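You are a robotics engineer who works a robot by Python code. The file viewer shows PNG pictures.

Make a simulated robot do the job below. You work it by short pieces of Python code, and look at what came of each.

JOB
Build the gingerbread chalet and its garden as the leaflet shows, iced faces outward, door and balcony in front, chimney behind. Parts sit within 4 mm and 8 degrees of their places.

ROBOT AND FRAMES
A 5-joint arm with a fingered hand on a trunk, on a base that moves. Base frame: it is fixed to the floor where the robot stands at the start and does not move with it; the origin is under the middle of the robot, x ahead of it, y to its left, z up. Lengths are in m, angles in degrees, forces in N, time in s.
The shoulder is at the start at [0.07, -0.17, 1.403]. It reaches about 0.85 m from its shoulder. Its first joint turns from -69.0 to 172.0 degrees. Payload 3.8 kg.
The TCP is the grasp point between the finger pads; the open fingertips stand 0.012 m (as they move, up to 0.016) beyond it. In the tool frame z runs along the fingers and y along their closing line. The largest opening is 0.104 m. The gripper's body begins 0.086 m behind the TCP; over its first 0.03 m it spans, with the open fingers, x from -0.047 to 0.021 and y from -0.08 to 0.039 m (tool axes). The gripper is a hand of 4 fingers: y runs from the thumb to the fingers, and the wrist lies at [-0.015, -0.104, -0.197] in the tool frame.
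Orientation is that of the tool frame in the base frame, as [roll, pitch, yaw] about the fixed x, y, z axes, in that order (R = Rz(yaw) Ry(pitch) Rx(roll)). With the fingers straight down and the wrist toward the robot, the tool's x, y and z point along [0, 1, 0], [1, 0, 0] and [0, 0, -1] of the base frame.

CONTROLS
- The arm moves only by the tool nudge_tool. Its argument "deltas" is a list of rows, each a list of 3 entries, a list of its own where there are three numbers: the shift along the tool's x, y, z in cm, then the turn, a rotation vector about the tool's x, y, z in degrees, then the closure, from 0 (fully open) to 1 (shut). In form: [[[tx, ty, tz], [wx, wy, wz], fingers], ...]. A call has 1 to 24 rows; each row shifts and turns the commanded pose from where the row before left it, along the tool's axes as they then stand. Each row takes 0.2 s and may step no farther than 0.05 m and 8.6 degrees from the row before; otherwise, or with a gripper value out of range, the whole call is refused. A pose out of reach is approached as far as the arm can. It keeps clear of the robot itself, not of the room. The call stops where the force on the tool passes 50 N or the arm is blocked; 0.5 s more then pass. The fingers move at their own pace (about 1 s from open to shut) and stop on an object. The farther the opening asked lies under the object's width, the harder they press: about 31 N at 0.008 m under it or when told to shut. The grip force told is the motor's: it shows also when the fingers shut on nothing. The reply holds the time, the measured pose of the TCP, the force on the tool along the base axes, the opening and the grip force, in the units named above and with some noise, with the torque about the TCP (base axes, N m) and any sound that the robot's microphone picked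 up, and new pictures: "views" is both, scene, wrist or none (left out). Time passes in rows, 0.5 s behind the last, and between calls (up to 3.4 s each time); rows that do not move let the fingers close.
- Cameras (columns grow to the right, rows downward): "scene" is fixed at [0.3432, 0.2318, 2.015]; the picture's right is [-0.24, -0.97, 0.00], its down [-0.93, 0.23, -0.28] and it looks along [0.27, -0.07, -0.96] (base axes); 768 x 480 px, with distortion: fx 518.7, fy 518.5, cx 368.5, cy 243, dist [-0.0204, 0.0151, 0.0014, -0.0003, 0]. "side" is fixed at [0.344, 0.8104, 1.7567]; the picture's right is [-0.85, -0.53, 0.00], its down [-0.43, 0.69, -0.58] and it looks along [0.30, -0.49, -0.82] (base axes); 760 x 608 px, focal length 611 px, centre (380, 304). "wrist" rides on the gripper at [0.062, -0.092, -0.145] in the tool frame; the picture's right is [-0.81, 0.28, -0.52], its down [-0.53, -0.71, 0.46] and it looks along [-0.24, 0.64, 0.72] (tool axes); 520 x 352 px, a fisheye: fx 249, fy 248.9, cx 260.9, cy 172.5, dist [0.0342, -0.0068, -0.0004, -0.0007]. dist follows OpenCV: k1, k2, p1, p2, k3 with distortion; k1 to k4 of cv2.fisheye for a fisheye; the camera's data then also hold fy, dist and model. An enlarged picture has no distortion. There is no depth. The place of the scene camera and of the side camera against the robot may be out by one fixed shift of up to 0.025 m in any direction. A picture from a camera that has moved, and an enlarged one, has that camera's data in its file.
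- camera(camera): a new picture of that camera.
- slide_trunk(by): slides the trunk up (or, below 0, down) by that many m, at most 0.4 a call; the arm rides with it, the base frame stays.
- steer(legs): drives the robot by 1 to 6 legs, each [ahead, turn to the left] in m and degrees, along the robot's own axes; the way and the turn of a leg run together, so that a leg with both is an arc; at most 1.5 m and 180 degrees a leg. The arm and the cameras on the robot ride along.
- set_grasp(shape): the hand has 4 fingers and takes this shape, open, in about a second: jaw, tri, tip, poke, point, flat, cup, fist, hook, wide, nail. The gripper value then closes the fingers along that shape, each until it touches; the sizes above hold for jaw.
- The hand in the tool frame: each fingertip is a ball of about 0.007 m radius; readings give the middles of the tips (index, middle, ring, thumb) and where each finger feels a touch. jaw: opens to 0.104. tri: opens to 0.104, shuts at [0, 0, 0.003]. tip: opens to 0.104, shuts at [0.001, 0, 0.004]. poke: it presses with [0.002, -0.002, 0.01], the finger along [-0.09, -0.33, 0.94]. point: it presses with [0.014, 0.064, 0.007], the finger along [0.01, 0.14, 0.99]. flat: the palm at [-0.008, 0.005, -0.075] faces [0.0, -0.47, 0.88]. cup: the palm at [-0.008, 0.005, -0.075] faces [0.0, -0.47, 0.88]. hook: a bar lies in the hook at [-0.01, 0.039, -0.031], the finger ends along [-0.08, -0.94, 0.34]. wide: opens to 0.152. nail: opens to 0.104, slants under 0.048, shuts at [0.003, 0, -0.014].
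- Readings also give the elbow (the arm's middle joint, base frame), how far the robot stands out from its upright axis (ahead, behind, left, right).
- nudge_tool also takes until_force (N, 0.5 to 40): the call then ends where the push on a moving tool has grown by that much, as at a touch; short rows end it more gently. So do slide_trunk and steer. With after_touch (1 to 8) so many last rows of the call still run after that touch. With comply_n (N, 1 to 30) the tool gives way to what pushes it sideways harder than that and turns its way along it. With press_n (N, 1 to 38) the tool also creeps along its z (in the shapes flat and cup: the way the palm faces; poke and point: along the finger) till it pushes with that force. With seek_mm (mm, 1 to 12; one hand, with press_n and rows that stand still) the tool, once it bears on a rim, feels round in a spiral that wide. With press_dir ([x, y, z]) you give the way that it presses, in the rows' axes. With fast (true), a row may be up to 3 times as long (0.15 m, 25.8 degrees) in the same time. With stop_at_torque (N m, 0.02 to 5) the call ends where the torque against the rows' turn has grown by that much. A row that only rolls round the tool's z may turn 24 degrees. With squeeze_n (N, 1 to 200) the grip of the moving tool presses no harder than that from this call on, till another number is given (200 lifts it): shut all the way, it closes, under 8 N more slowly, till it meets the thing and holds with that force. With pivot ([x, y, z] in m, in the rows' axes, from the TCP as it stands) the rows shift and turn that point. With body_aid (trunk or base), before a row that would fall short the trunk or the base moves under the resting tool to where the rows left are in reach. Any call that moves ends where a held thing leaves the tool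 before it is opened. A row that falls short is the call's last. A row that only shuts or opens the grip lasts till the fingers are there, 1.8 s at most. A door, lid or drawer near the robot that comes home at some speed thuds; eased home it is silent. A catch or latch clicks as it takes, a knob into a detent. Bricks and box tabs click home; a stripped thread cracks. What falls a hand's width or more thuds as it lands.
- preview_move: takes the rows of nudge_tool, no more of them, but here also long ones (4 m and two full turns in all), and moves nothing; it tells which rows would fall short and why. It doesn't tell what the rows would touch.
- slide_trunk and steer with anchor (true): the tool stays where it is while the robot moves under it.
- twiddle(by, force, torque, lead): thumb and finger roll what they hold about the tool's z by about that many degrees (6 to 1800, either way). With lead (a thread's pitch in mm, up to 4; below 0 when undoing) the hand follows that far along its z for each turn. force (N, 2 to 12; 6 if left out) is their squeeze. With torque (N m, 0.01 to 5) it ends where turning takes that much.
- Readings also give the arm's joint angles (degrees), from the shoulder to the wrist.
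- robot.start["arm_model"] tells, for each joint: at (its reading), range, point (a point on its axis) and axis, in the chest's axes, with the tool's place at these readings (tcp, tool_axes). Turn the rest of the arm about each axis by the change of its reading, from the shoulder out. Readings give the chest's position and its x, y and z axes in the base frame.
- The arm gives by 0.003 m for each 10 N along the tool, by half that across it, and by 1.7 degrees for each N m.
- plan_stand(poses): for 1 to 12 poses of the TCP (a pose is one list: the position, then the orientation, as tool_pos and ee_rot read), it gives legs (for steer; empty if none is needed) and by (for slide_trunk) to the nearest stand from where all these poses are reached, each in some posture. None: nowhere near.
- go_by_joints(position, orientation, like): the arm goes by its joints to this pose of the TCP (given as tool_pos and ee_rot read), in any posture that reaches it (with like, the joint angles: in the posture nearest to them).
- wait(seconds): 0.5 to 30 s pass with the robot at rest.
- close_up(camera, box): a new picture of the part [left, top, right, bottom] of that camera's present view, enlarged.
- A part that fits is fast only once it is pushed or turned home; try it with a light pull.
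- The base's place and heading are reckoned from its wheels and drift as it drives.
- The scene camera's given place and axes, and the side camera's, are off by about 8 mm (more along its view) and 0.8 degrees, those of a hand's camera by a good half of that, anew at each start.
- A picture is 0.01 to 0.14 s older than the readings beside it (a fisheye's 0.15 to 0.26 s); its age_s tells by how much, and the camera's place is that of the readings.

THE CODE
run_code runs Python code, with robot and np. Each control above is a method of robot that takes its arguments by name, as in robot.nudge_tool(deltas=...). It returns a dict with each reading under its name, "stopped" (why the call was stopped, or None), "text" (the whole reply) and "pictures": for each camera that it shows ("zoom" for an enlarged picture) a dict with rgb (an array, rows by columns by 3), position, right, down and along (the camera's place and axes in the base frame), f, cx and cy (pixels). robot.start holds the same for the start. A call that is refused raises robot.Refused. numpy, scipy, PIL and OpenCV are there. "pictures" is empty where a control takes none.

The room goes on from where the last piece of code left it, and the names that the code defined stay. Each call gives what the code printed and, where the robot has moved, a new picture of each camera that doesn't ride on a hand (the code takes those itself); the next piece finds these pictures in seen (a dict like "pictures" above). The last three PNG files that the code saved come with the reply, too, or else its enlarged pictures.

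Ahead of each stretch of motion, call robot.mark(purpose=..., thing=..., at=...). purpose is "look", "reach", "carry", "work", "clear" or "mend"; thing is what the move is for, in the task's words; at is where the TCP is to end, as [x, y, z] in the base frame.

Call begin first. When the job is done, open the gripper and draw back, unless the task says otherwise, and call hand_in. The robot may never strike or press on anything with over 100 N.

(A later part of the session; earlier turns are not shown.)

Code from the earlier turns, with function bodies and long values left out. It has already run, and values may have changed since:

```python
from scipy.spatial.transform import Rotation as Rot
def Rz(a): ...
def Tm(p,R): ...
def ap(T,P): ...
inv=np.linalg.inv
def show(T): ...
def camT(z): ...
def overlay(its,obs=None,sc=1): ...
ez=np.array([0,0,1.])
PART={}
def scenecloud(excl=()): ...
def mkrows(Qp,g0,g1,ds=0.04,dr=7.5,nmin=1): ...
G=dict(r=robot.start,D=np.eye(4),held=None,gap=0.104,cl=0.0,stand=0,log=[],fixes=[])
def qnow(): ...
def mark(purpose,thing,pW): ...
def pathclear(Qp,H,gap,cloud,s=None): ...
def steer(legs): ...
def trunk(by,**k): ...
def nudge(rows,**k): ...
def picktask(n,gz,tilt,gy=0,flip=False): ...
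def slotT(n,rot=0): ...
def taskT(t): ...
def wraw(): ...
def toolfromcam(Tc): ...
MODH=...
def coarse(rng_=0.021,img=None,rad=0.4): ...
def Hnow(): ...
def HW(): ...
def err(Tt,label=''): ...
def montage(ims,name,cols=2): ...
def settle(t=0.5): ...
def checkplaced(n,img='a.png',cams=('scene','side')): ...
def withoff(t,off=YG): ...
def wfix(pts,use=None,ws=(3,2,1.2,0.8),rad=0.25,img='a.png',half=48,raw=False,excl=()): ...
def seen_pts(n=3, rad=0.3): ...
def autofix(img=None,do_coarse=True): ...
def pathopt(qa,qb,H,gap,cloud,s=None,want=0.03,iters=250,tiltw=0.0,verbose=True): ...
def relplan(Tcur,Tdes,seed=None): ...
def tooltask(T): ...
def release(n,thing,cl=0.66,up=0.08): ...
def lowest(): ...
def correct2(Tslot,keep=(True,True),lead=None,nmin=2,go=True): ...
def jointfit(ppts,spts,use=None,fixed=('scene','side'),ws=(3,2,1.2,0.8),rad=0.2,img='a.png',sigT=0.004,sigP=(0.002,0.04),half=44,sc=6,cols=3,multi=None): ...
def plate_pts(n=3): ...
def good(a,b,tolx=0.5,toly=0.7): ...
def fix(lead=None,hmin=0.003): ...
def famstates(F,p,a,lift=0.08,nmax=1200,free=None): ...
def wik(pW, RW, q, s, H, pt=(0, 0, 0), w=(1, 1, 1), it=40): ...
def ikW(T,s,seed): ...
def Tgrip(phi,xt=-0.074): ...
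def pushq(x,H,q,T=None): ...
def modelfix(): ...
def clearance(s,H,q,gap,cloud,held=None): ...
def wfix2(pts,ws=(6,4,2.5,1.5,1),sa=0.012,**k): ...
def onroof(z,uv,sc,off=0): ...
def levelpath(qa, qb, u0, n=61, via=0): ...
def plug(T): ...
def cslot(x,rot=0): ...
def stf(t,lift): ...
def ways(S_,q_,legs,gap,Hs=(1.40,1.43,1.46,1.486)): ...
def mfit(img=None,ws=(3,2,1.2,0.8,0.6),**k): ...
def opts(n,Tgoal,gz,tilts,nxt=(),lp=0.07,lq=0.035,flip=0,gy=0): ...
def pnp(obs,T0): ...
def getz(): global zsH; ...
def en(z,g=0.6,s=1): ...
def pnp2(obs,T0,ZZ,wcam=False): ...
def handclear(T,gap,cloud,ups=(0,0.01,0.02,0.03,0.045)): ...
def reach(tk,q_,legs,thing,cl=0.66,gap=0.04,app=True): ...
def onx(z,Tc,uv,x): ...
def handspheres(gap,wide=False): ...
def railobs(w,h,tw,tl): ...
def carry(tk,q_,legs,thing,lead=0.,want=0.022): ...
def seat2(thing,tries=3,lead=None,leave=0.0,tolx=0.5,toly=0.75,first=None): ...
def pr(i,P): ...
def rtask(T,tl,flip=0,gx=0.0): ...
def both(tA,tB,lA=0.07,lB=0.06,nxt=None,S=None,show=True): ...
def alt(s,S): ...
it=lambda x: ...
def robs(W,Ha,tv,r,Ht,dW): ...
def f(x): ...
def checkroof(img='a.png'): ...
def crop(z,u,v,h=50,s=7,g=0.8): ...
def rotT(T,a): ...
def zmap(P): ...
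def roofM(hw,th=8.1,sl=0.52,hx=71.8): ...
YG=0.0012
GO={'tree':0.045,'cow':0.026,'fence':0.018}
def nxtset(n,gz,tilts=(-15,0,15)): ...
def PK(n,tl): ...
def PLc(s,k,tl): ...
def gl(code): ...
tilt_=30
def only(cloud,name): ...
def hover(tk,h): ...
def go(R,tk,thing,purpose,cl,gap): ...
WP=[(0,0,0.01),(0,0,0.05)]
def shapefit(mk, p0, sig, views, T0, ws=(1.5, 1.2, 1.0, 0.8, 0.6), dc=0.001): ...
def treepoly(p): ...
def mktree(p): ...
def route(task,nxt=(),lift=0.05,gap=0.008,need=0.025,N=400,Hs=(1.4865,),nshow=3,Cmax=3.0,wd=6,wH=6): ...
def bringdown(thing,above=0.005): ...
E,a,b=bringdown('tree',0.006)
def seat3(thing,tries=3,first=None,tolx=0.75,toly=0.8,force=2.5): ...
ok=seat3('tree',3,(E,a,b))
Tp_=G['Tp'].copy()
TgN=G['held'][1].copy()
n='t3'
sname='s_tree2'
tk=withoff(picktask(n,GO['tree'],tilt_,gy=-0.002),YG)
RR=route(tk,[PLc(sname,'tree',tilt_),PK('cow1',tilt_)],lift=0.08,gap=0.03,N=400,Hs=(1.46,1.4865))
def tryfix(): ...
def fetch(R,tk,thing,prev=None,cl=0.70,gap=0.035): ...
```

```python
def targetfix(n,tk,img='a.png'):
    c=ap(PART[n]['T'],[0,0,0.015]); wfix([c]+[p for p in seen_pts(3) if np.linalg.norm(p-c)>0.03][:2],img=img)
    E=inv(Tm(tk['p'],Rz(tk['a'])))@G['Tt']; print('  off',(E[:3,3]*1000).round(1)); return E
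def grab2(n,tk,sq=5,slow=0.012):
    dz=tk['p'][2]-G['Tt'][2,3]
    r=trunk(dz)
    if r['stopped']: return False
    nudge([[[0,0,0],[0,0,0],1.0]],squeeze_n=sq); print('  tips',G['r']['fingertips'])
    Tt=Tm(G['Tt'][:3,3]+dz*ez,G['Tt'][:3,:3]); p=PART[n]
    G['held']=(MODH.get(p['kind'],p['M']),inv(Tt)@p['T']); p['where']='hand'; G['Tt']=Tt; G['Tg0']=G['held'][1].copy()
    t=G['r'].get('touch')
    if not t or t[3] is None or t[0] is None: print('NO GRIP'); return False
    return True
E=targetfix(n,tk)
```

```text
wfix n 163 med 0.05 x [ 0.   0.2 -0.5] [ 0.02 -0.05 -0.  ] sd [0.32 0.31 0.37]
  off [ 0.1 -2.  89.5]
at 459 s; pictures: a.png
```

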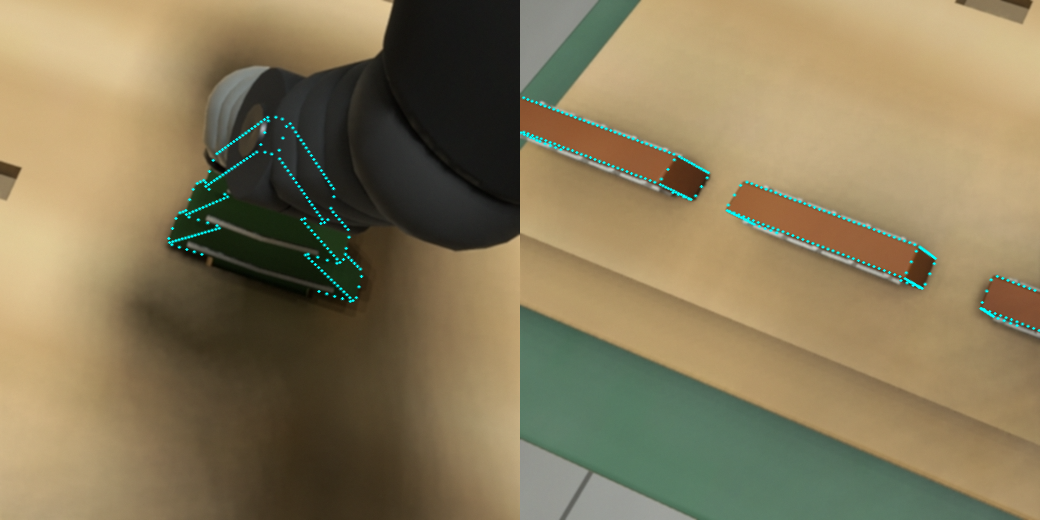

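```python
ok=grab2(n,tk); print(ok)
def natural(Tg,gz):
    # the pinch settles a few degrees off square: turn the part about the pinch point
    c=ap(inv(Tg),[0.0005,-0.0012,0.0038]); Rn=Rot.from_matrix(TgN[:3,:3]).as_matrix()@Rot.from_euler('xyz',[150,0,90],degrees=True).as_matrix().T
    P=Tm(np.array([0.0005,-0.0012,0.0038]),np.eye(3)); return P@Tm(np.zeros(3),Rn)@inv(P)@Tg
if ok:
    Tslot=slotT(sname,0); Tgn=natural(G['held'][1],0); print(show(G['held'][1]),show(Tgn)); tkp=tooltask(Tslot@inv(Tgn))
    RR=route(tkp,[PK('cow1',tilt_)],N=800)
```

```text
t 460.7  F [-0.1, 0.3, -0.1] gap 0.0329 grip 0.0 q [-26.7  53.6  94.5 -53.2 132.6] H 1.397  
 t 462.8  F [0.2, -0.21, 0.08] gap 0.0019 grip 5.4 q [-26.6  53.6  94.4 -53.2 132.5] H 1.397 [1.6, None, None, -6.4] 
  tips [[0.0004, 0.0069, 0.0056], [-0.0079, -0.0032, -0.052], [-0.0253, -0.0067, -0.059], [-0.0004, -0.0122, 0.0027]]
True
p [-14.9  -1.4  34.1] mm rpy [150.19   0.02  90.13] p [-14.7  -2.2  34.2] mm rpy [150.71  -3.4   86.33]
  14.8 (best 13.3) arm first H 1.4865 [-0.    -0.006 44.   ] [-46.  95.  87. -12. 152.] Hp 1.272 C 1.4 det 0.23 [[-0.2394, -40.33]] 0.026 part-chim 0.077 part-table
  15.0 (best 13.3) arm first H 1.4865 [ 0.003  0.009 42.27 ] [-46.  95.  86. -10. 151.] Hp 1.267 C 1.4 det 0.24 [[-0.225, -42.5]] 0.031 part-chim 0.077 part-table
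  15.0 (best 13.3) arm first H 1.4865 [-0.013 -0.05  47.27 ] [-48.  98.  87. -14. 158.] Hp 1.266 C 1.2 det 0.25 [[-0.285, -37.5]] 0.033 part-chim 0.077 part-table
at 463 s; pictures: scene, side
```

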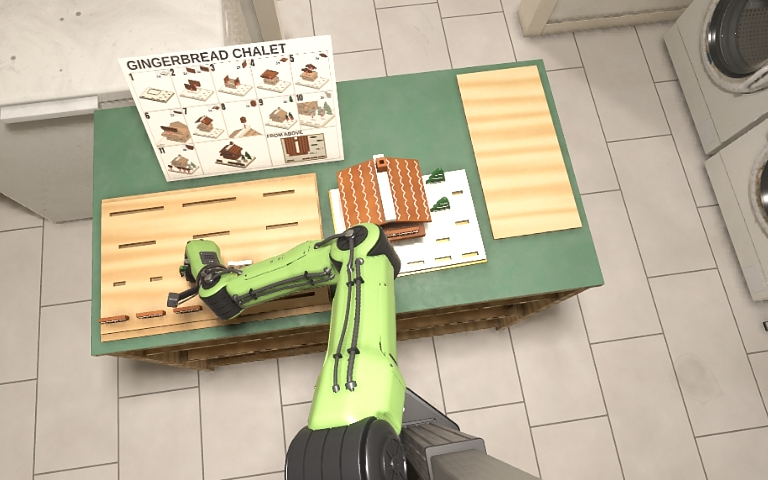

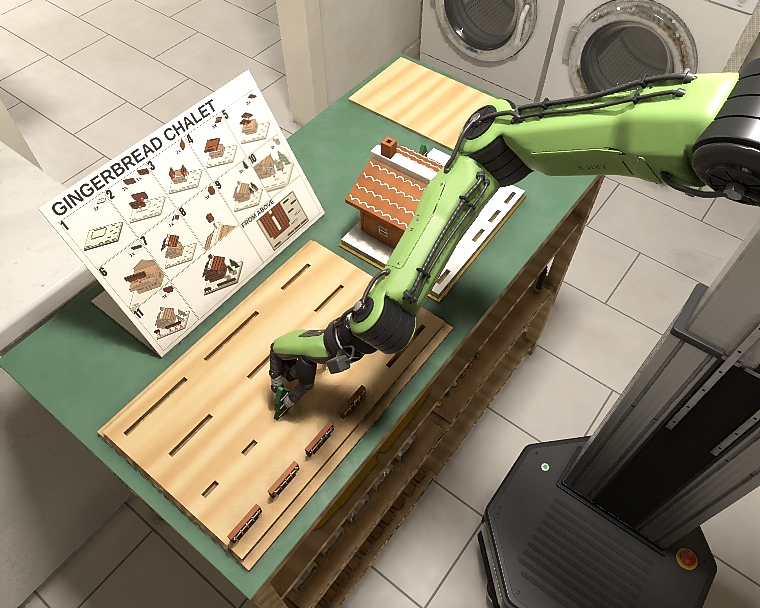

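```python
R=RR[1]; go(R,tkp,'tree','carry',1.0,0.008); settle()
G['held']=(G['held'][0],Tgn); G['Tg0']=Tgn.copy()
coarse(); USE=None
jointfit(WP,plate_pts(2)+seen_pts(2),ws=(4,3,2,1.2,0.8),img='a.png',rad=0.35,sigP=(0.002,0.08)); err(Tslot); print(G['r']['fingertips'])
```

```text
t 464.4  F [-0.8, 0.5, 0.3] gap 0.0018 grip 5.6 q [-26.6  53.7  94.4 -53.1 132.6] H 1.486 [0.5, None, None, -6.1] 
(np.float64(0.079), 'part-table')
 t 466.3  F [0.2, -0.3, 1.4] gap 0.0018 grip 5.0 q [-46.1  95.4  86.4 -10.1 151.2] H 1.486 [2.8, None, None, -6.0] 
(np.float64(0.031), 'part-chim', 0.402)
 t 468.8  F [0.4, 0.5, -0.2] gap 0.0018 grip 4.5 q [-46.2  95.4  86.6 -10.8 151.5] H 1.487 [1.9, None, None, -5.5] 
 stand [ 0.0048  0.0104 41.9682]
 t 469.3  F [-0.24, -0.37, 0.15] gap 0.0018 grip 5.2 q [-46.2  95.4  86.6 -10.8 151.5] H 1.487 [1.5, None, None, -6.1] 
  coarse -2.0 3.0 0.0 score 20.3 next 16.2 n 759
  edges wrH:249 0.09 scH:144 0.29 siH:162 0.25 wr:1868 0.17
  inl 0.60 dtool [0.8 0.6 0.3] dgrip [ 0.9 -0.3 -1.6] [-0.7 -1.8 -0.9] sd [0.08 0.09 0.15] [0.09 0.08 0.23]
  in tool p [-15.7  -1.3  35.5] mm rpy [150.01  -1.39  86.21]
  ERR  p [ -0.   -2.2 218.4] mm rpy [-0.76 -1.77 -1.44] | tab ends [  0.7    9.66 205.03] [  0.09 -14.33 205.35]
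[[0.0013, 0.0065, 0.0038], [-0.0079, -0.0021, -0.0576], [-0.0251, -0.0057, -0.0652], [-0.0004, -0.0122, 0.0027]]
at 469 s; pictures: scene, side, a.png
```

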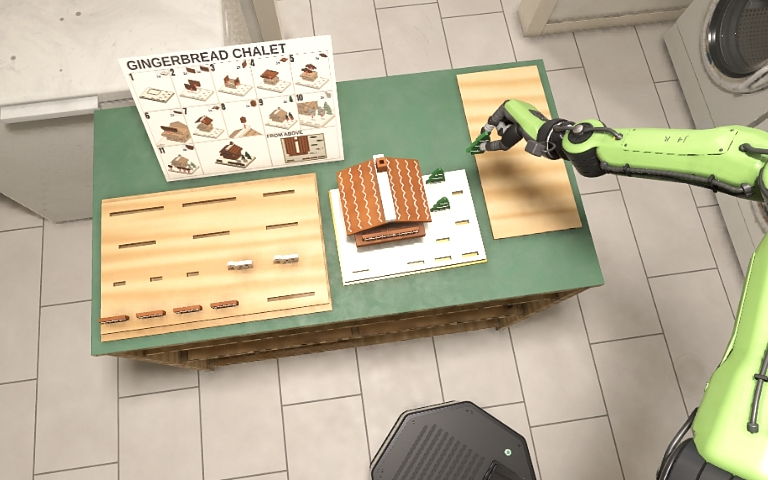

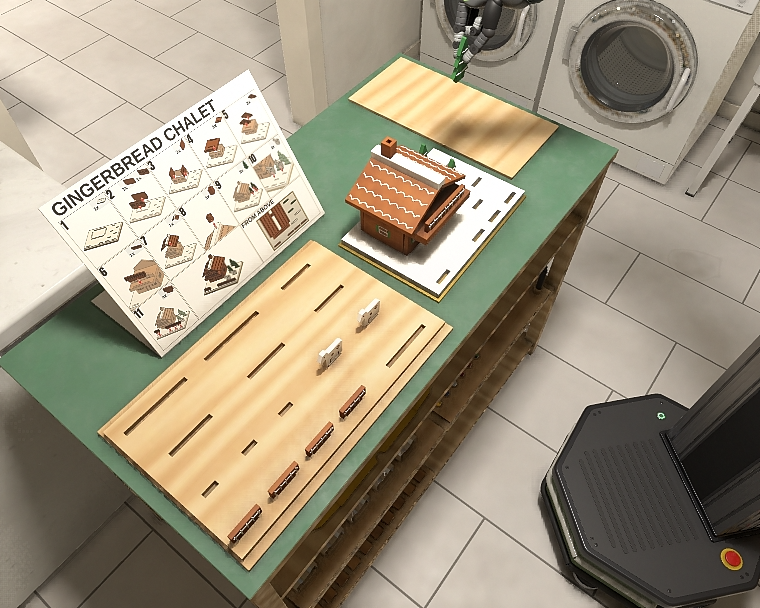

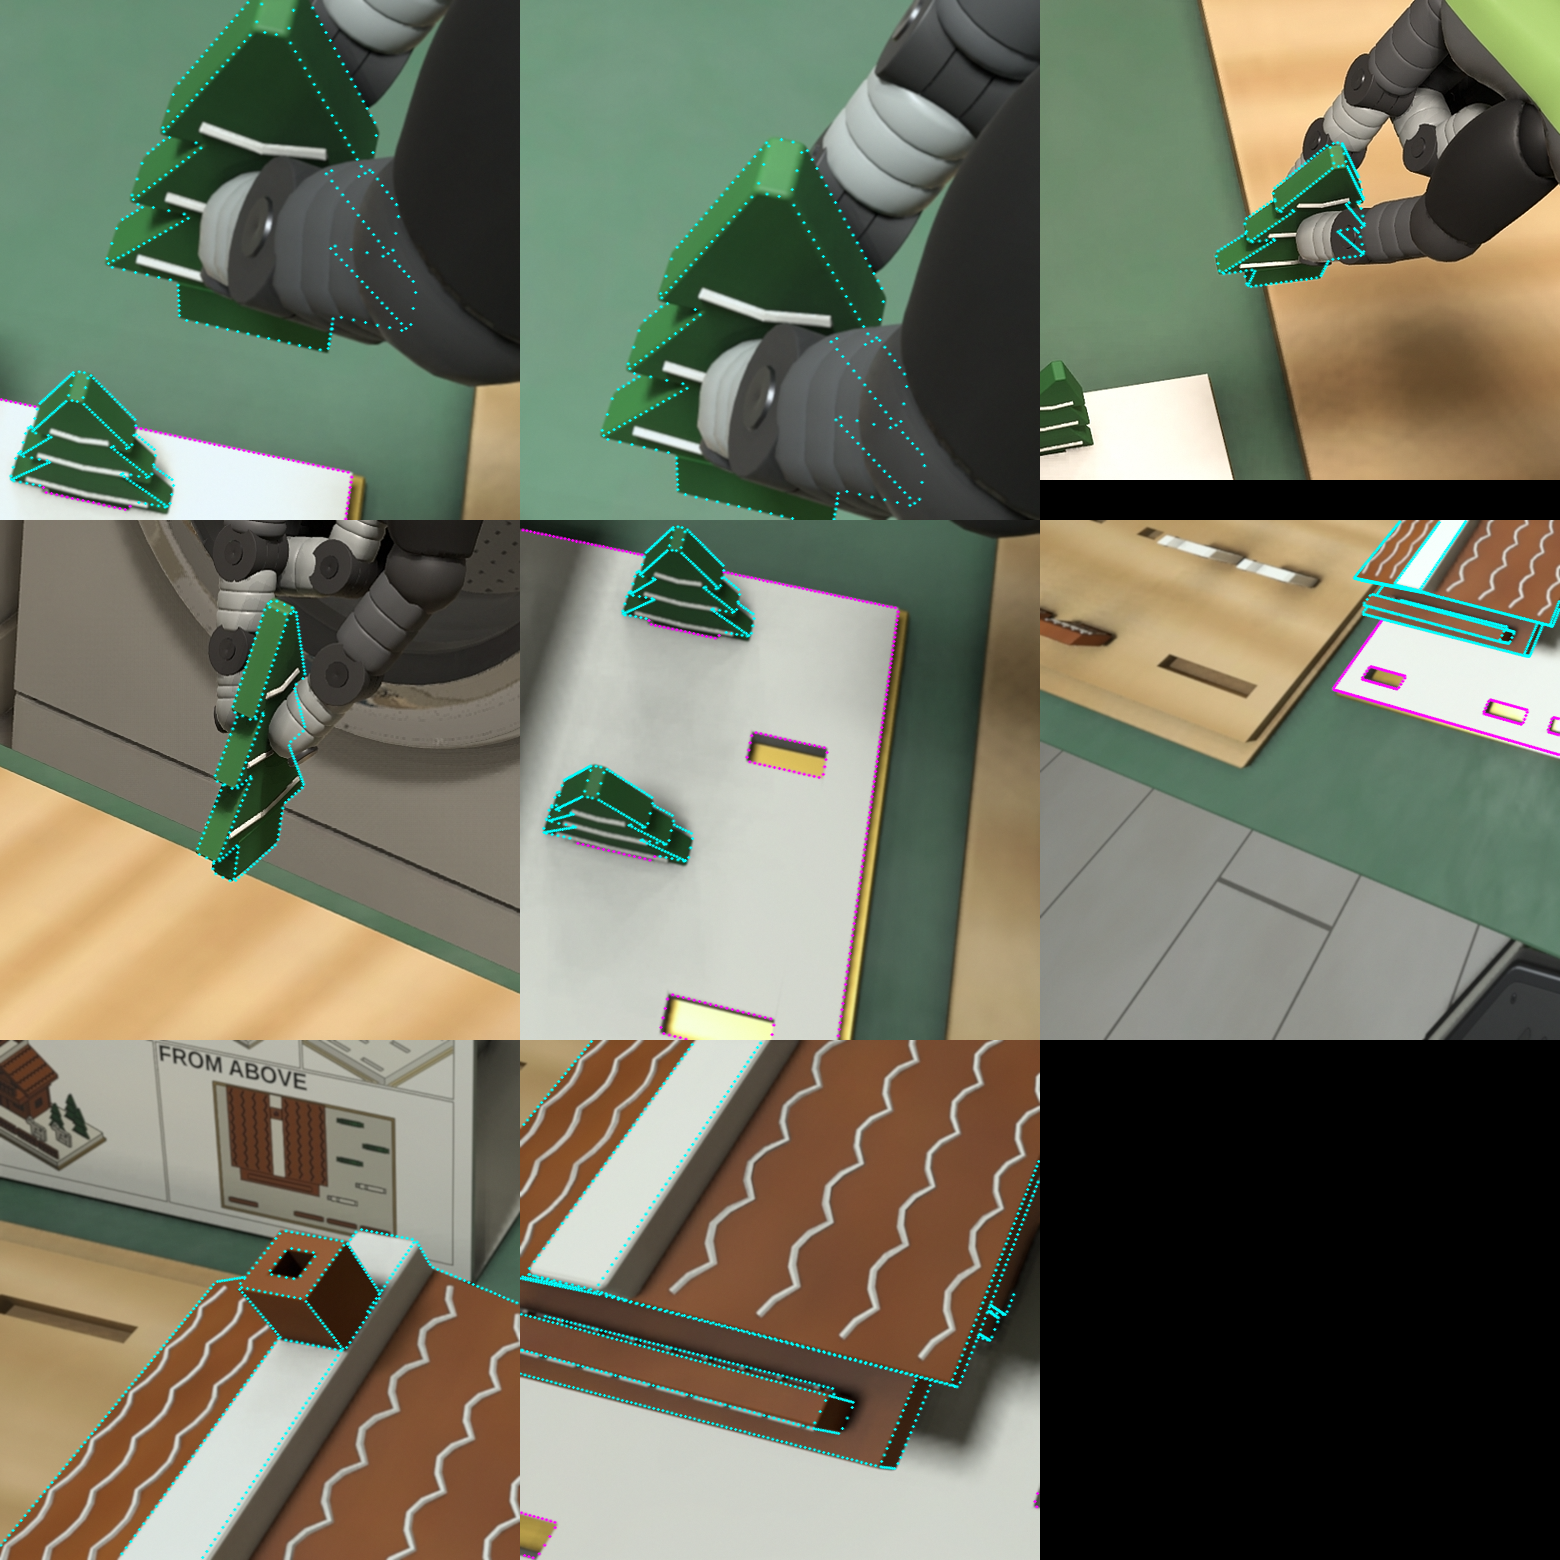

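```python
def lowerto(thing,above=0.008):
    E=inv(Tslot)@G['Tp']; M=G['held'][0]; G['Tg0']=G['held'][1].copy(); dz=-E[2,3]+M.tl/1000+above
    T=G['Tt'].copy(); T[2,3]+=dz; hc_=handclear(T,0.01,scenecloud(),ups=np.arange(0,min(0.2,-dz),0.005)); print('  ',hc_); assert hc_[0]>2
    mark('carry',thing,(Tslot@inv(G['held'][1]))[:3,3]); trunk(dz); settle()
    jointfit(WP,plate_pts(3),use=('plate',),ws=(4,3,2,1.2,0.8,0.6),img='a.png',rad=0.3,sigP=(0.002,0.08)); G['Tg0']=G['held'][1].copy(); return err(Tslot)
E,a,b=lowerto('tree',0.008); USE=('plate',); SP=[]
ok=seat3('tree',3,(E,a,b)); print(ok)
montage(overlay(G['its'])[:4],'a.png')
```

```text
(np.float64(35.9), np.int64(36), np.str_('t2'))
 t 472.1  F [-1.2, 0.1, 1.2] gap 0.0016 grip 5.1 q [-46.2  95.6  86.5 -10.7 151.6] H 1.290 [2.6, None, None, -6.2] 
 t 472.6  F [-0.12, -0.15, 0.22] gap 0.0005 grip 4.7 q [-46.3  95.5  86.5 -10.7 151.6] H 1.290 [1.7, None, None, -4.9] 
  edges wrH:213 0.11 scH:117 0.13 siH:146 0.08 wr:187 0.02
  inl 0.68 dtool [ 1.1 -0.6 -0.8] dgrip [-1.1 -1.   1.2] [-0.8  1.   3.2] sd [0.12 0.1  0.2 ] [0.15 0.12 0.3 ]
  in tool p [-16.1  -2.4  33.9] mm rpy [149.33  -3.84  83.92]
  ERR  p [-0.1 -2.6 22.2] mm rpy [-1.66 -0.66  1.72] | tab ends [-0.25  9.05  8.69] [  0.46 -14.93   9.38]
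 t 473.4  F [0.6, -0.8, -0.5] gap 0.0005 grip 5.4 q [-47.1  96.6  87.8 -13.2 154.1] H 1.290 [1.4, None, None, -5.7] 
 t 473.9  F [-0.23, -0.2, 0.17] gap 0.0005 grip 5.2 q [-47.1  96.6  87.8 -13.1 154.2] H 1.290 [2.1, None, None, -4.6] 
  edges wrH:209 0.10 scH:120 0.10 siH:134 0.07 wr:186 0.03
  inl 0.69 dtool [0.4 0.5 1.2] dgrip [ 0.3  0.  -0.2] [ 0.  -0.1  0.3] sd [0.12 0.1  0.22] [0.15 0.12 0.3 ]
  in tool p [-16.1  -2.1  34.1] mm rpy [149.38  -3.94  83.62]
  ERR  p [-0.6  0.1 22. ] mm rpy [-1.63 -0.51  0.24] | tab ends [-0.48 11.75  8.48] [ -0.39 -12.24   9.17]
 t 475.4 STOP the force on the tool changed by as much as was asked; the commanded pose is now the measured one F [-0.1, 0.6, -1.1] gap 0.0005 grip 5.4 q [-47.   96.6  87.8 -13.2 154.1] H 1.281 [1.5, None, None, -5.2] 
  sank 9.0 of 22.0
  edges wrH:191 0.08 scH:130 0.29 siH:113 0.09 wr:177 0.04
  inl 0.51 dtool [ 0.9  0.6 -1.3] dgrip [-1.1 -0.1  2.7] [-1.4  1.6 -0.9] sd [0.11 0.1  0.22] [0.15 0.11 0.33]
  in tool p [-15.   -3.2  31.6] mm rpy [147.81  -4.88  85.25]
  ERR  p [-0.8  1.1 15.9] mm rpy [-2.8   0.77 -0.7 ] | tab ends [-0.87 12.46  2.14] [ -1.14 -11.51   3.31]
False
at 475 s; pictures: scene, side, z.png, a.png
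```

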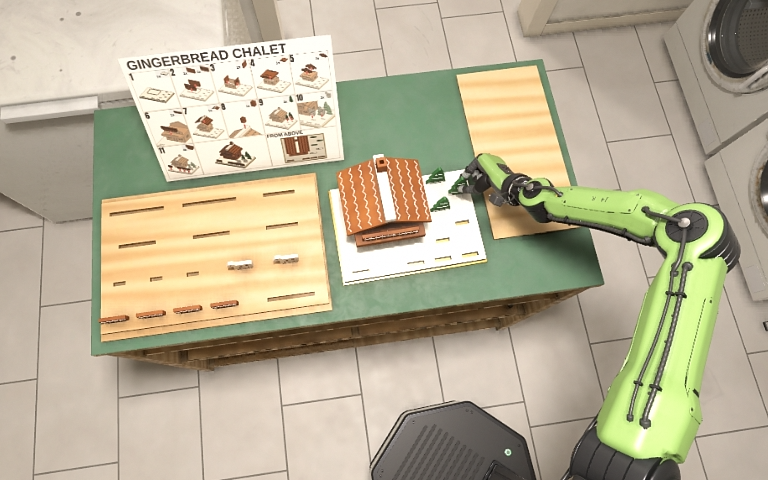

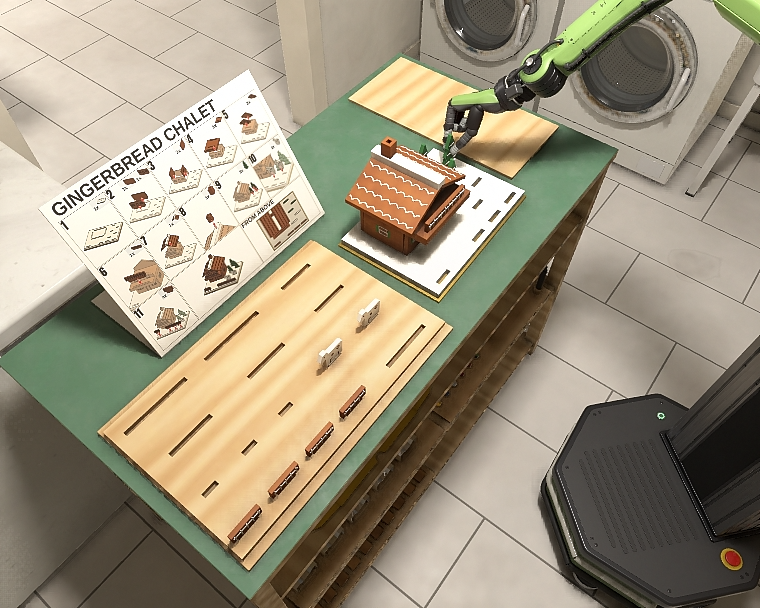

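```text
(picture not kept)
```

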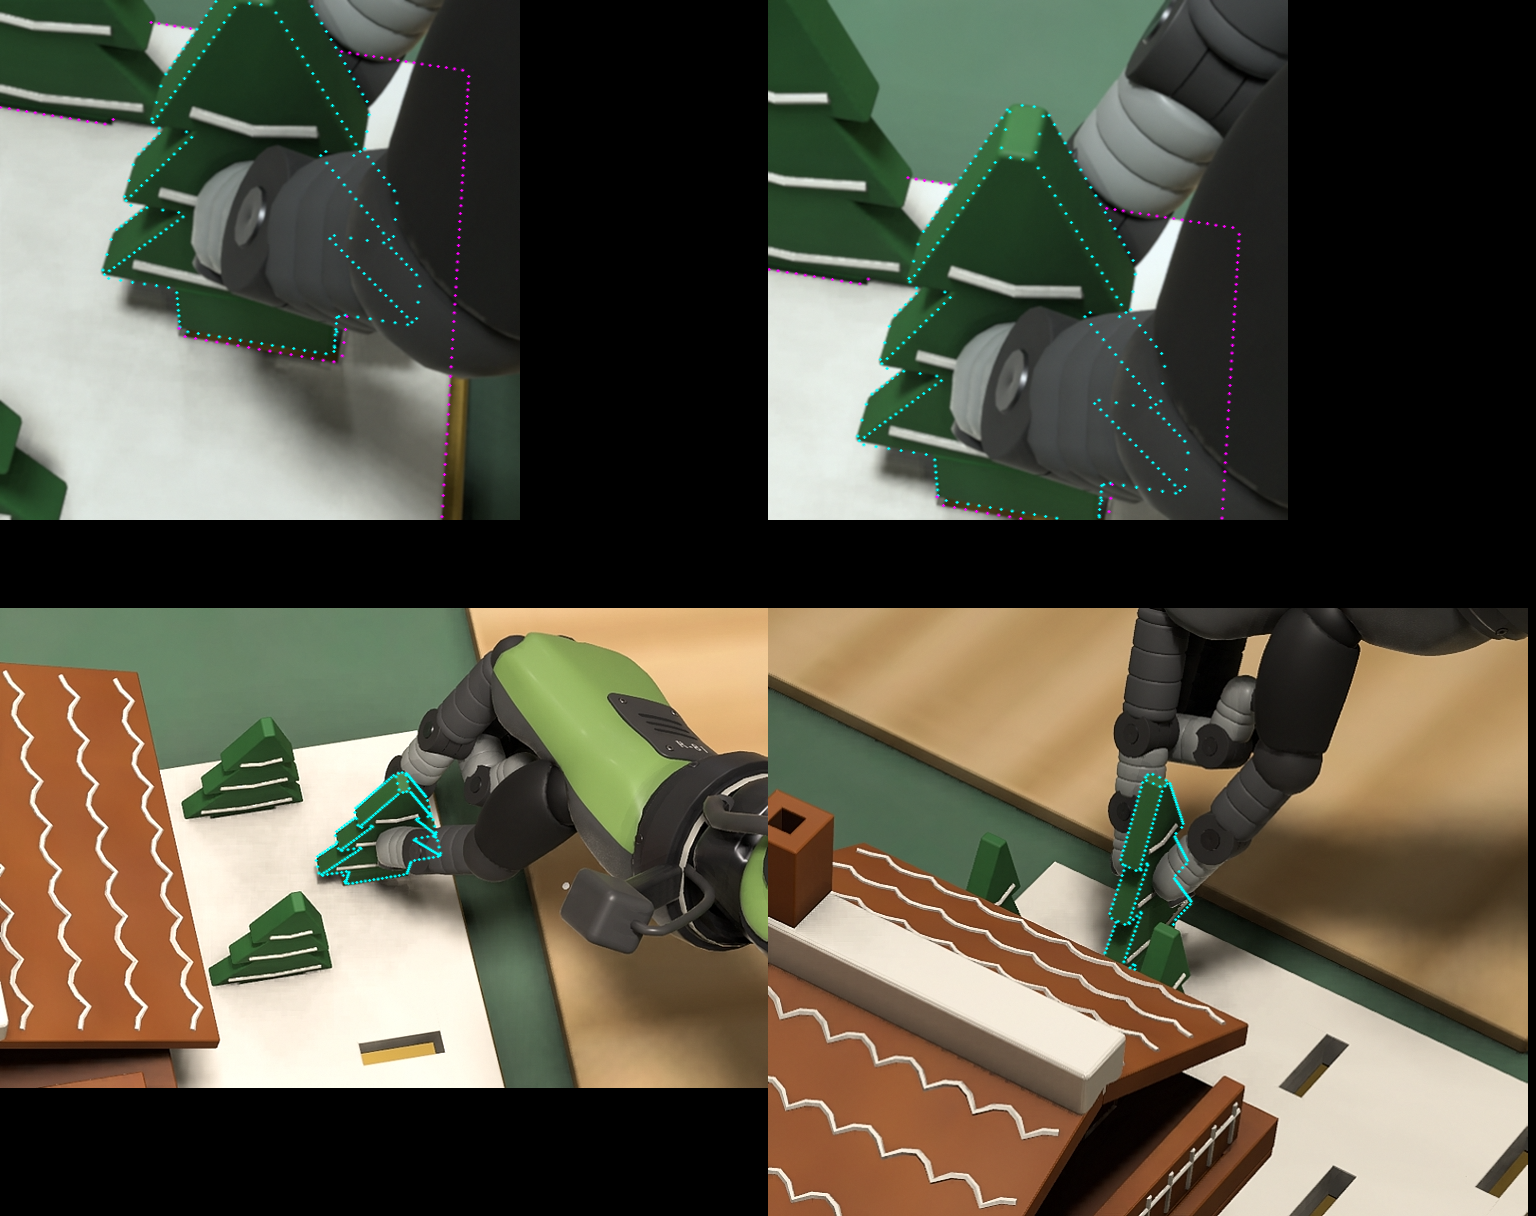

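```python
mark('mend','tree',(Tslot@inv(G['held'][1]))[:3,3]); settle()
E,a,b=mfit('a.png'); G['Tg0']=G['held'][1].copy(); print(correct2(Tslot,go=False),lowest())
```

```text
t 475.9  F [-0.3, -0.11, 0.1] gap 0.0005 grip 5.2 q [-47.   96.6  87.8 -13.2 154.1] H 1.281 [2.3, None, None, -5.2] 
  edges wrH:181 0.09 scH:123 0.15 siH:113 0.07 wr:175 0.04
  inl 0.69 dtool [-0.5 -0.3  0.1] dgrip [ 0.4  0.1 -0.6] [-0.   0.1 -0.6] sd [0.13 0.1  0.21] [0.14 0.13 0.34]
  in tool p [-15.2  -2.9  32.3] mm rpy [147.75  -4.65  85.86]
  ERR  p [-1.2  0.9 15.5] mm rpy [-2.94  1.13 -1.32] | tab ends [-1.17 12.19  1.75] [ -1.7  -11.78   2.98]
-0.018004150367607386 0.0017519313263449892
at 476 s; pictures: scene, side, a.png
```

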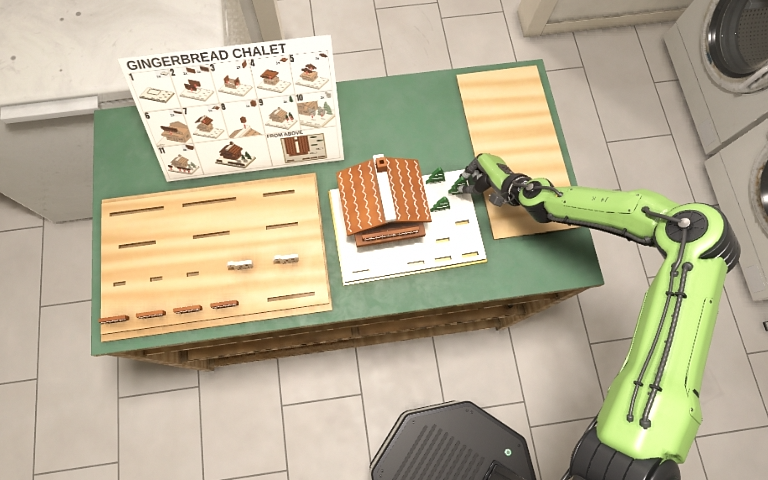

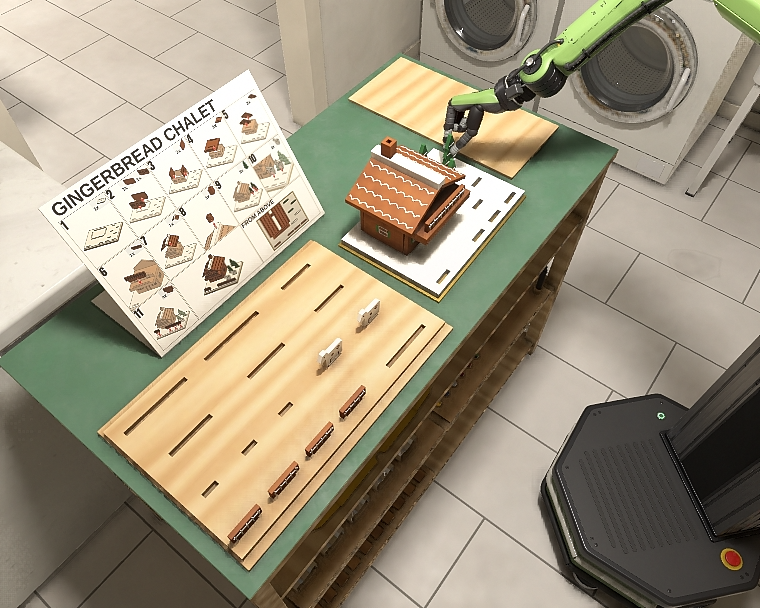

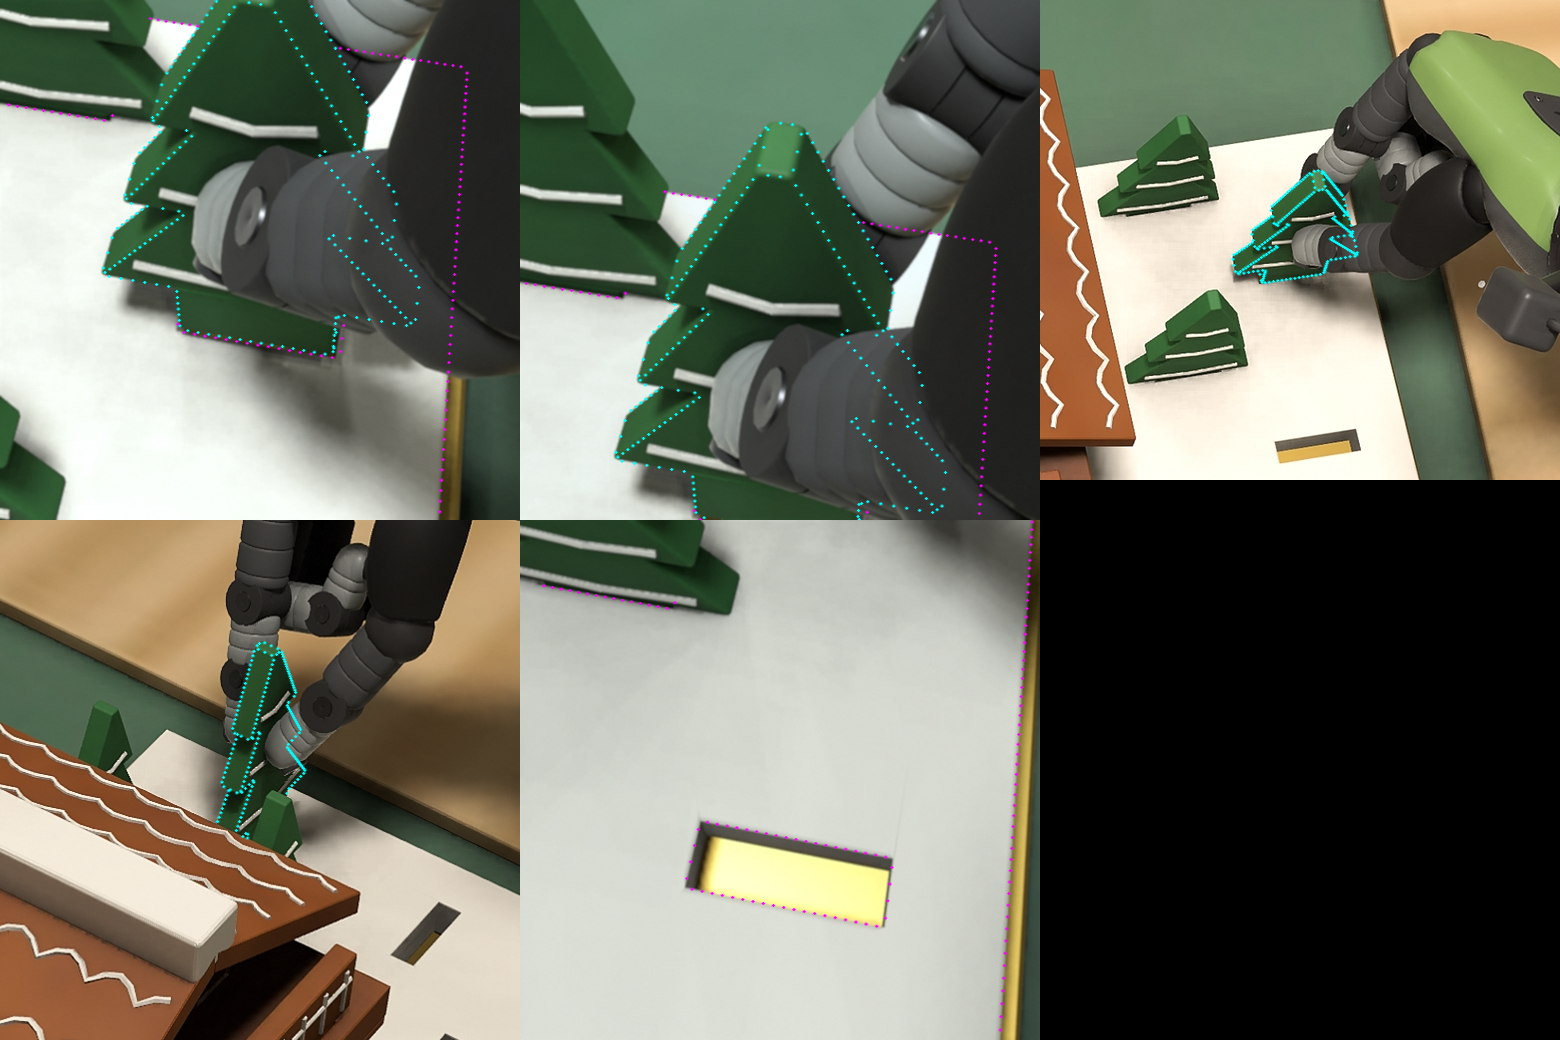

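```python
correct2(Tslot); settle()
E,a,b=mfit()
if good(a,b,0.4,0.7):
    ok=seat3('tree',0,(E,a,b),tolx=0.4); print(ok)
montage(overlay(G['its'])[:4],'a.png')
```

```text
t 476.7  F [0.4, 0.0, -0.8] gap 0.0005 grip 4.4 q [-45.5  95.   86.6 -10.5 152.1] H 1.281 [2.2, None, None, -5.1] 
 t 477.2  F [-0.23, -0.09, 0.14] gap 0.0009 grip 4.6 q [-45.4  94.9  86.5 -10.5 151.9] H 1.281 [1.8, None, None, -5.5] 
  edges wrH:205 0.10 scH:118 0.12 siH:117 0.06 wr:184 0.03
  inl 0.68 dtool [-2.2 -1.1 -0.8] dgrip [ 1.1 -0.7 -0.1] [-0.4 -2.   5.4] sd [0.13 0.1  0.23] [0.16 0.12 0.36]
  in tool p [-15.8  -1.7  32.1] mm rpy [147.91  -5.8   80.18]
  ERR  p [ 1.5 -0.8 17.7] mm rpy [-2.27 -0.89  5.35] | tab ends [ 0.66 10.67  4.02] [  2.88 -13.2    4.97]
at 477 s; pictures: scene, side, z.png, a.png
```

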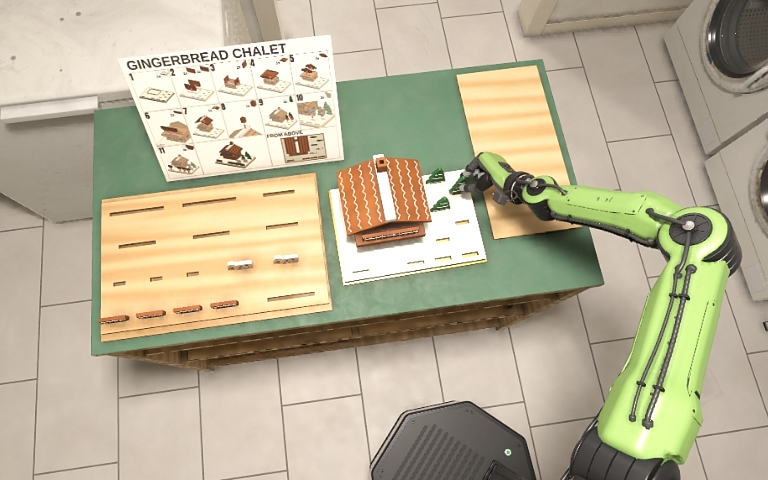

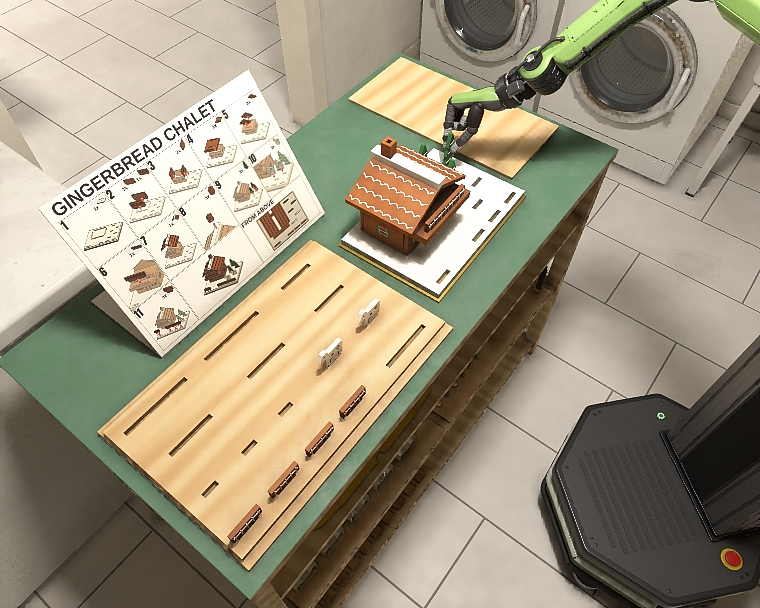

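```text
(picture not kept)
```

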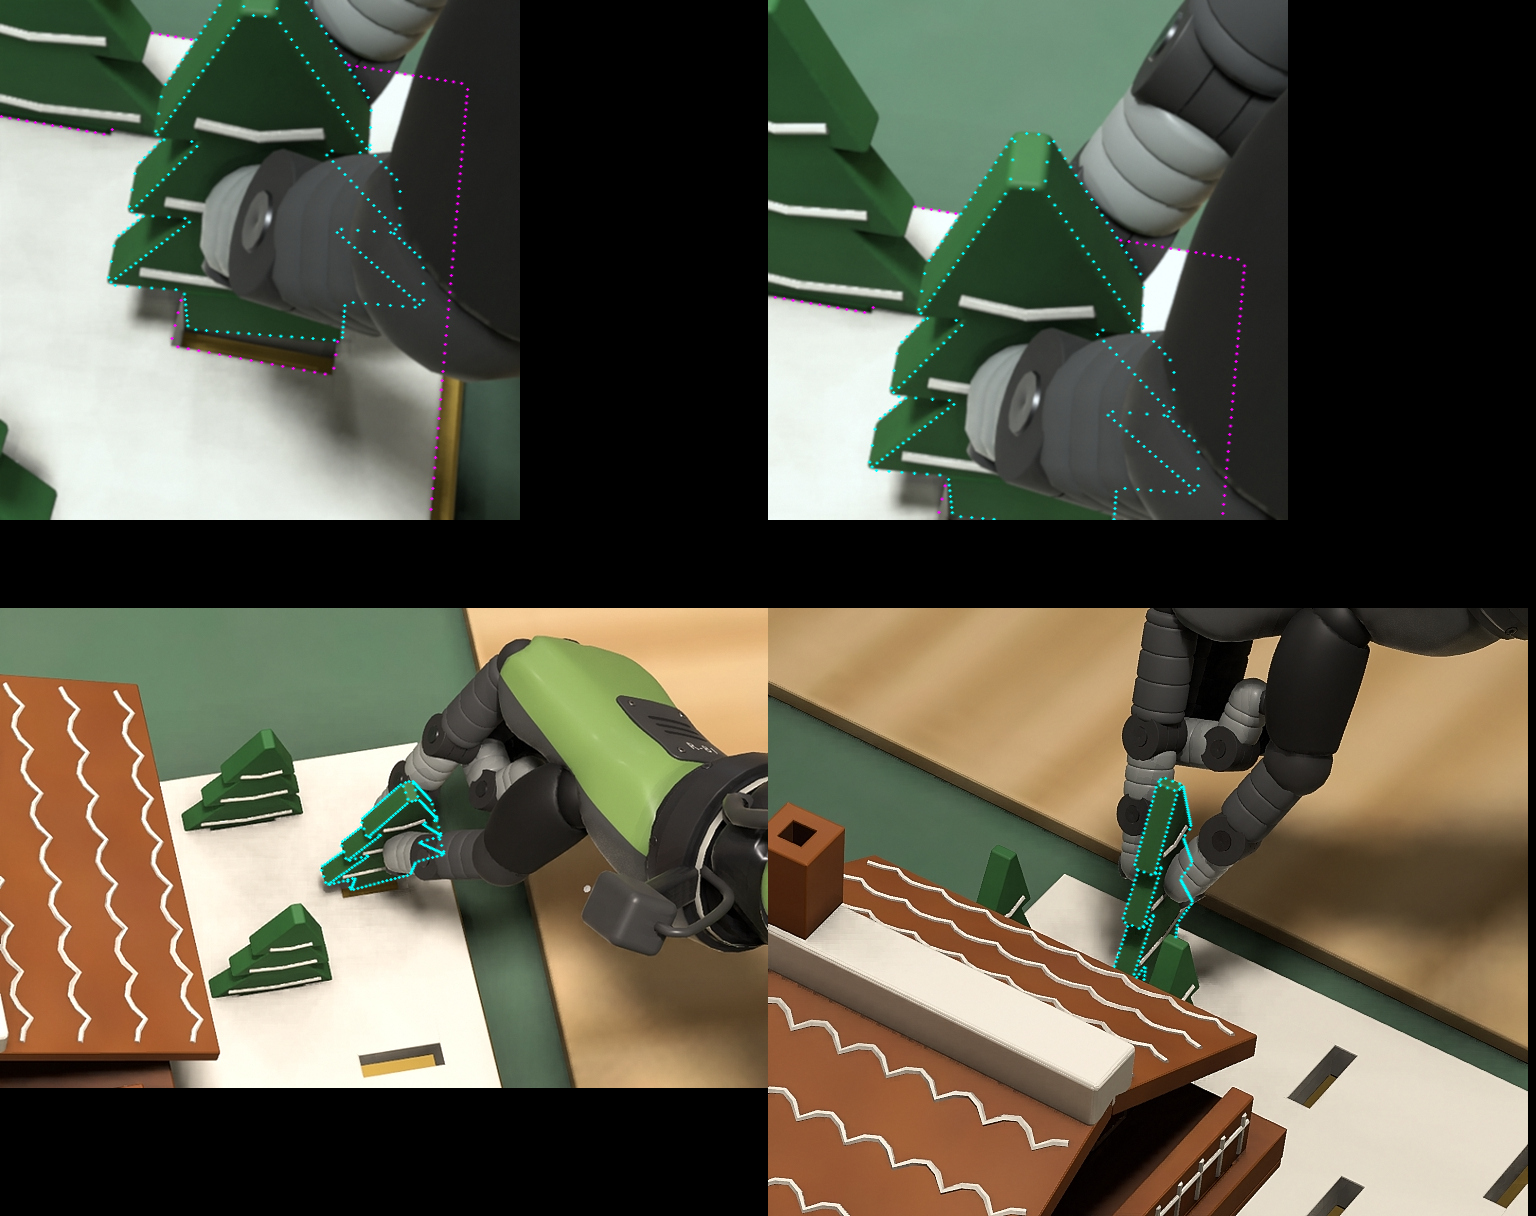

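```python
def good2(E,a,b,tolx=0.42,toly=0.8):
    lead,trail=(a,b) if a[2]<b[2] else (b,a); y=(a[1]+b[1])/2
    return abs(lead[0])<tolx and abs(trail[0])<tolx+0.4*abs(a[2]-b[2]) and abs(y)<toly
def fix2(lead,hmin=0.0018,hmax=0.005):
    M=G['held'][0]; dz=correct2(Tslot,lead=lead,go=False); low=-dz-M.tl/1000-abs(np.sin(np.radians(lead)))*M.tw/2000; print('  lead corner after the trim %.1f mm, now %.1f'%(low*1000,lowest()*1000))
    up=0
    if low<hmin or lowest()<0.0012: up=max(hmin+0.001-low,0.0025-lowest())
    if up: trunk(up); G['Tt'][2,3]+=up; G['Tp'][2,3]+=up
    correct2(Tslot,lead=lead)
    if low>hmax+0.002: trunk(-(low-0.003))
def seat4(thing,lead,tries=3,first=None,force=2.5):
    for k in range(tries+1):
        E,a,b=first if (k==0 and first is not None) else mfit()
        if G['inl']<0.45: print('poor fit'); return False
        G['Tg0']=G['held'][1].copy(); e=Rot.from_matrix(E[:3,:3]).as_euler('xyz',degrees=True)
        if good2(E,a,b) and abs(e[1])<3.5:
            mark('carry',thing,G['Tt'][:3,3]-E[2,3]*ez); H0=Hnow(); d=E[2,3]-abs(np.sin(np.radians(e[0])))*G['held'][0].tw/2000*0.5
            r=trunk(-d,until_force=force); print('  sank %.1f of %.1f'%((H0-Hnow())*1000,E[2,3]*1000))
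            E,a,b=mfit(multi=False); return E[2,3]<0.004
        if k==tries: return False
        fix2(lead); settle()
ok=seat4('tree',-6,2,(E,a,b)); print(ok)
montage(overlay(G['its'])[:4],'a.png')
```

```text
lead corner after the trim -3.3 mm, now 4.0
 t 477.8  F [0.3, 0.1, 0.0] gap 0.0009 grip 5.0 q [-45.4  94.8  86.5 -10.5 151.8] H 1.287 [2.8, None, None, -5.6] 
 t 478.7  F [0.4, -1.0, 0.2] gap 0.0009 grip 5.2 q [-51.6 101.8  90.5 -20.3 161.4] H 1.287 [1.8, None, None, -5.1] 
 t 479.2  F [-0.1, 0.27, -0.13] gap 0.0009 grip 5.2 q [-51.7 101.8  90.5 -20.2 161.4] H 1.287 [1.7, None, None, -5.8] 
  edges wrH:231 0.11 scH:130 0.17 siH:115 0.07 wr:165 0.03
  inl 0.65 dtool [1.2 1.7 1.1] dgrip [-0.3  0.   0. ] [ 0.1  0.4 -0.2] sd [0.12 0.1  0.24] [0.15 0.12 0.33]
  in tool p [-15.8  -2.1  32. ] mm rpy [147.98  -6.06  80.55]
  ERR  p [-1.4  1.8 17.7] mm rpy [-5.87 -0.23  0.09] | tab ends [-1.37 12.37  3.31] [ -1.35 -11.5    5.77]
  lead corner after the trim 3.7 mm, now 3.3
 t 479.7  F [0.9, 0.1, -1.3] gap 0.0009 grip 4.7 q [-52.1 102.3  90.2 -20.  162. ] H 1.287 [1.5, None, None, -4.8] 
 t 480.2  F [0.36, 0.02, -0.33] gap 0.0009 grip 4.9 q [-52.  102.3  90.1 -19.9 161.9] H 1.287 [1.5, None, None, -4.6] 
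  edges wrH:219 0.11 scH:138 0.15 siH:113 0.06 wr:174 0.03
  inl 0.69 dtool [-1.2 -0.4  0.7] dgrip [-0.2 -0.1  0.2] [-0.   0.1 -0.2] sd [0.12 0.1  0.23] [0.15 0.11 0.31]
  in tool p [-15.8  -2.2  31.8] mm rpy [147.92  -6.01  80.8 ]
  ERR  p [-0.2  1.7 18. ] mm rpy [-5.92 -0.06 -0.16] | tab ends [-0.14 12.24  3.67] [ -0.21 -11.64   6.14]
 t 482.0 STOP the force on the tool changed by as much as was asked; the commanded pose is now the measured one F [-0.3, -0.6, 1.5] gap 0.0025 grip 5.4 q [-51.7 101.9  90.1 -19.9 161.5] H 1.272 [2.4, None, None, -5.1] 
  sank 15.0 of 18.0
  edges wrH:225 0.12 scH:119 0.11 siH:101 0.06 wr:141 0.03
  inl 0.64 dtool [ 1.8 -0.5 -0.2] dgrip [-0.6  0.5  0.1] [ 0.4  0.6 -1.9] sd [0.18 0.11 0.23] [0.17 0.18 0.42]
  in tool p [-15.4  -2.9  31.9] mm rpy [148.09  -5.51  82.73]
  ERR  p [-0.1  1.2  2.2] mm rpy [-5.64  0.18 -2.05] | tab ends [  0.28  11.82 -12.1 ] [ -0.56 -12.05  -9.74]
True
at 482 s; pictures: scene, side, z.png, a.png
```

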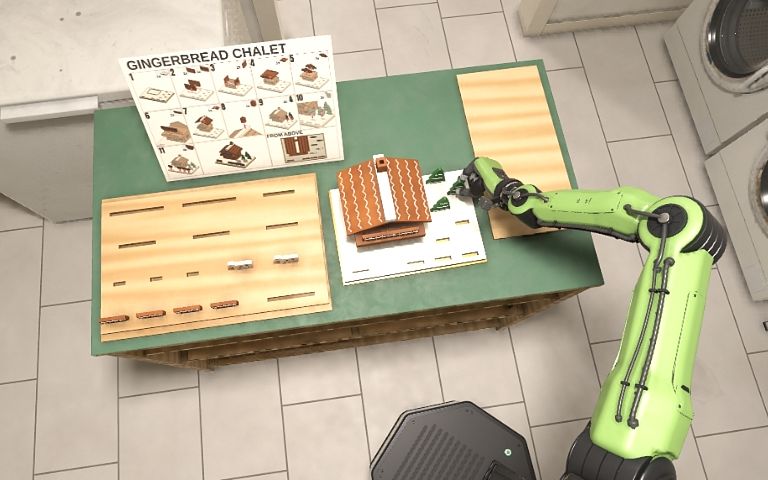

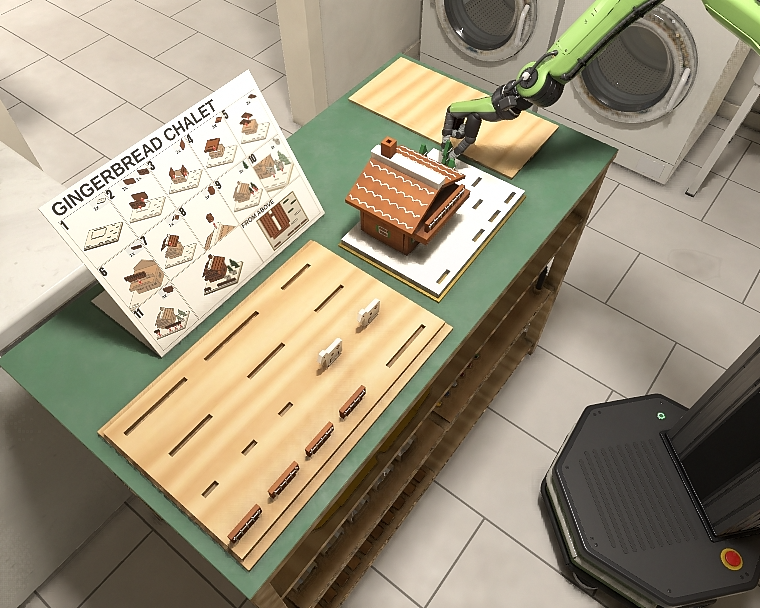

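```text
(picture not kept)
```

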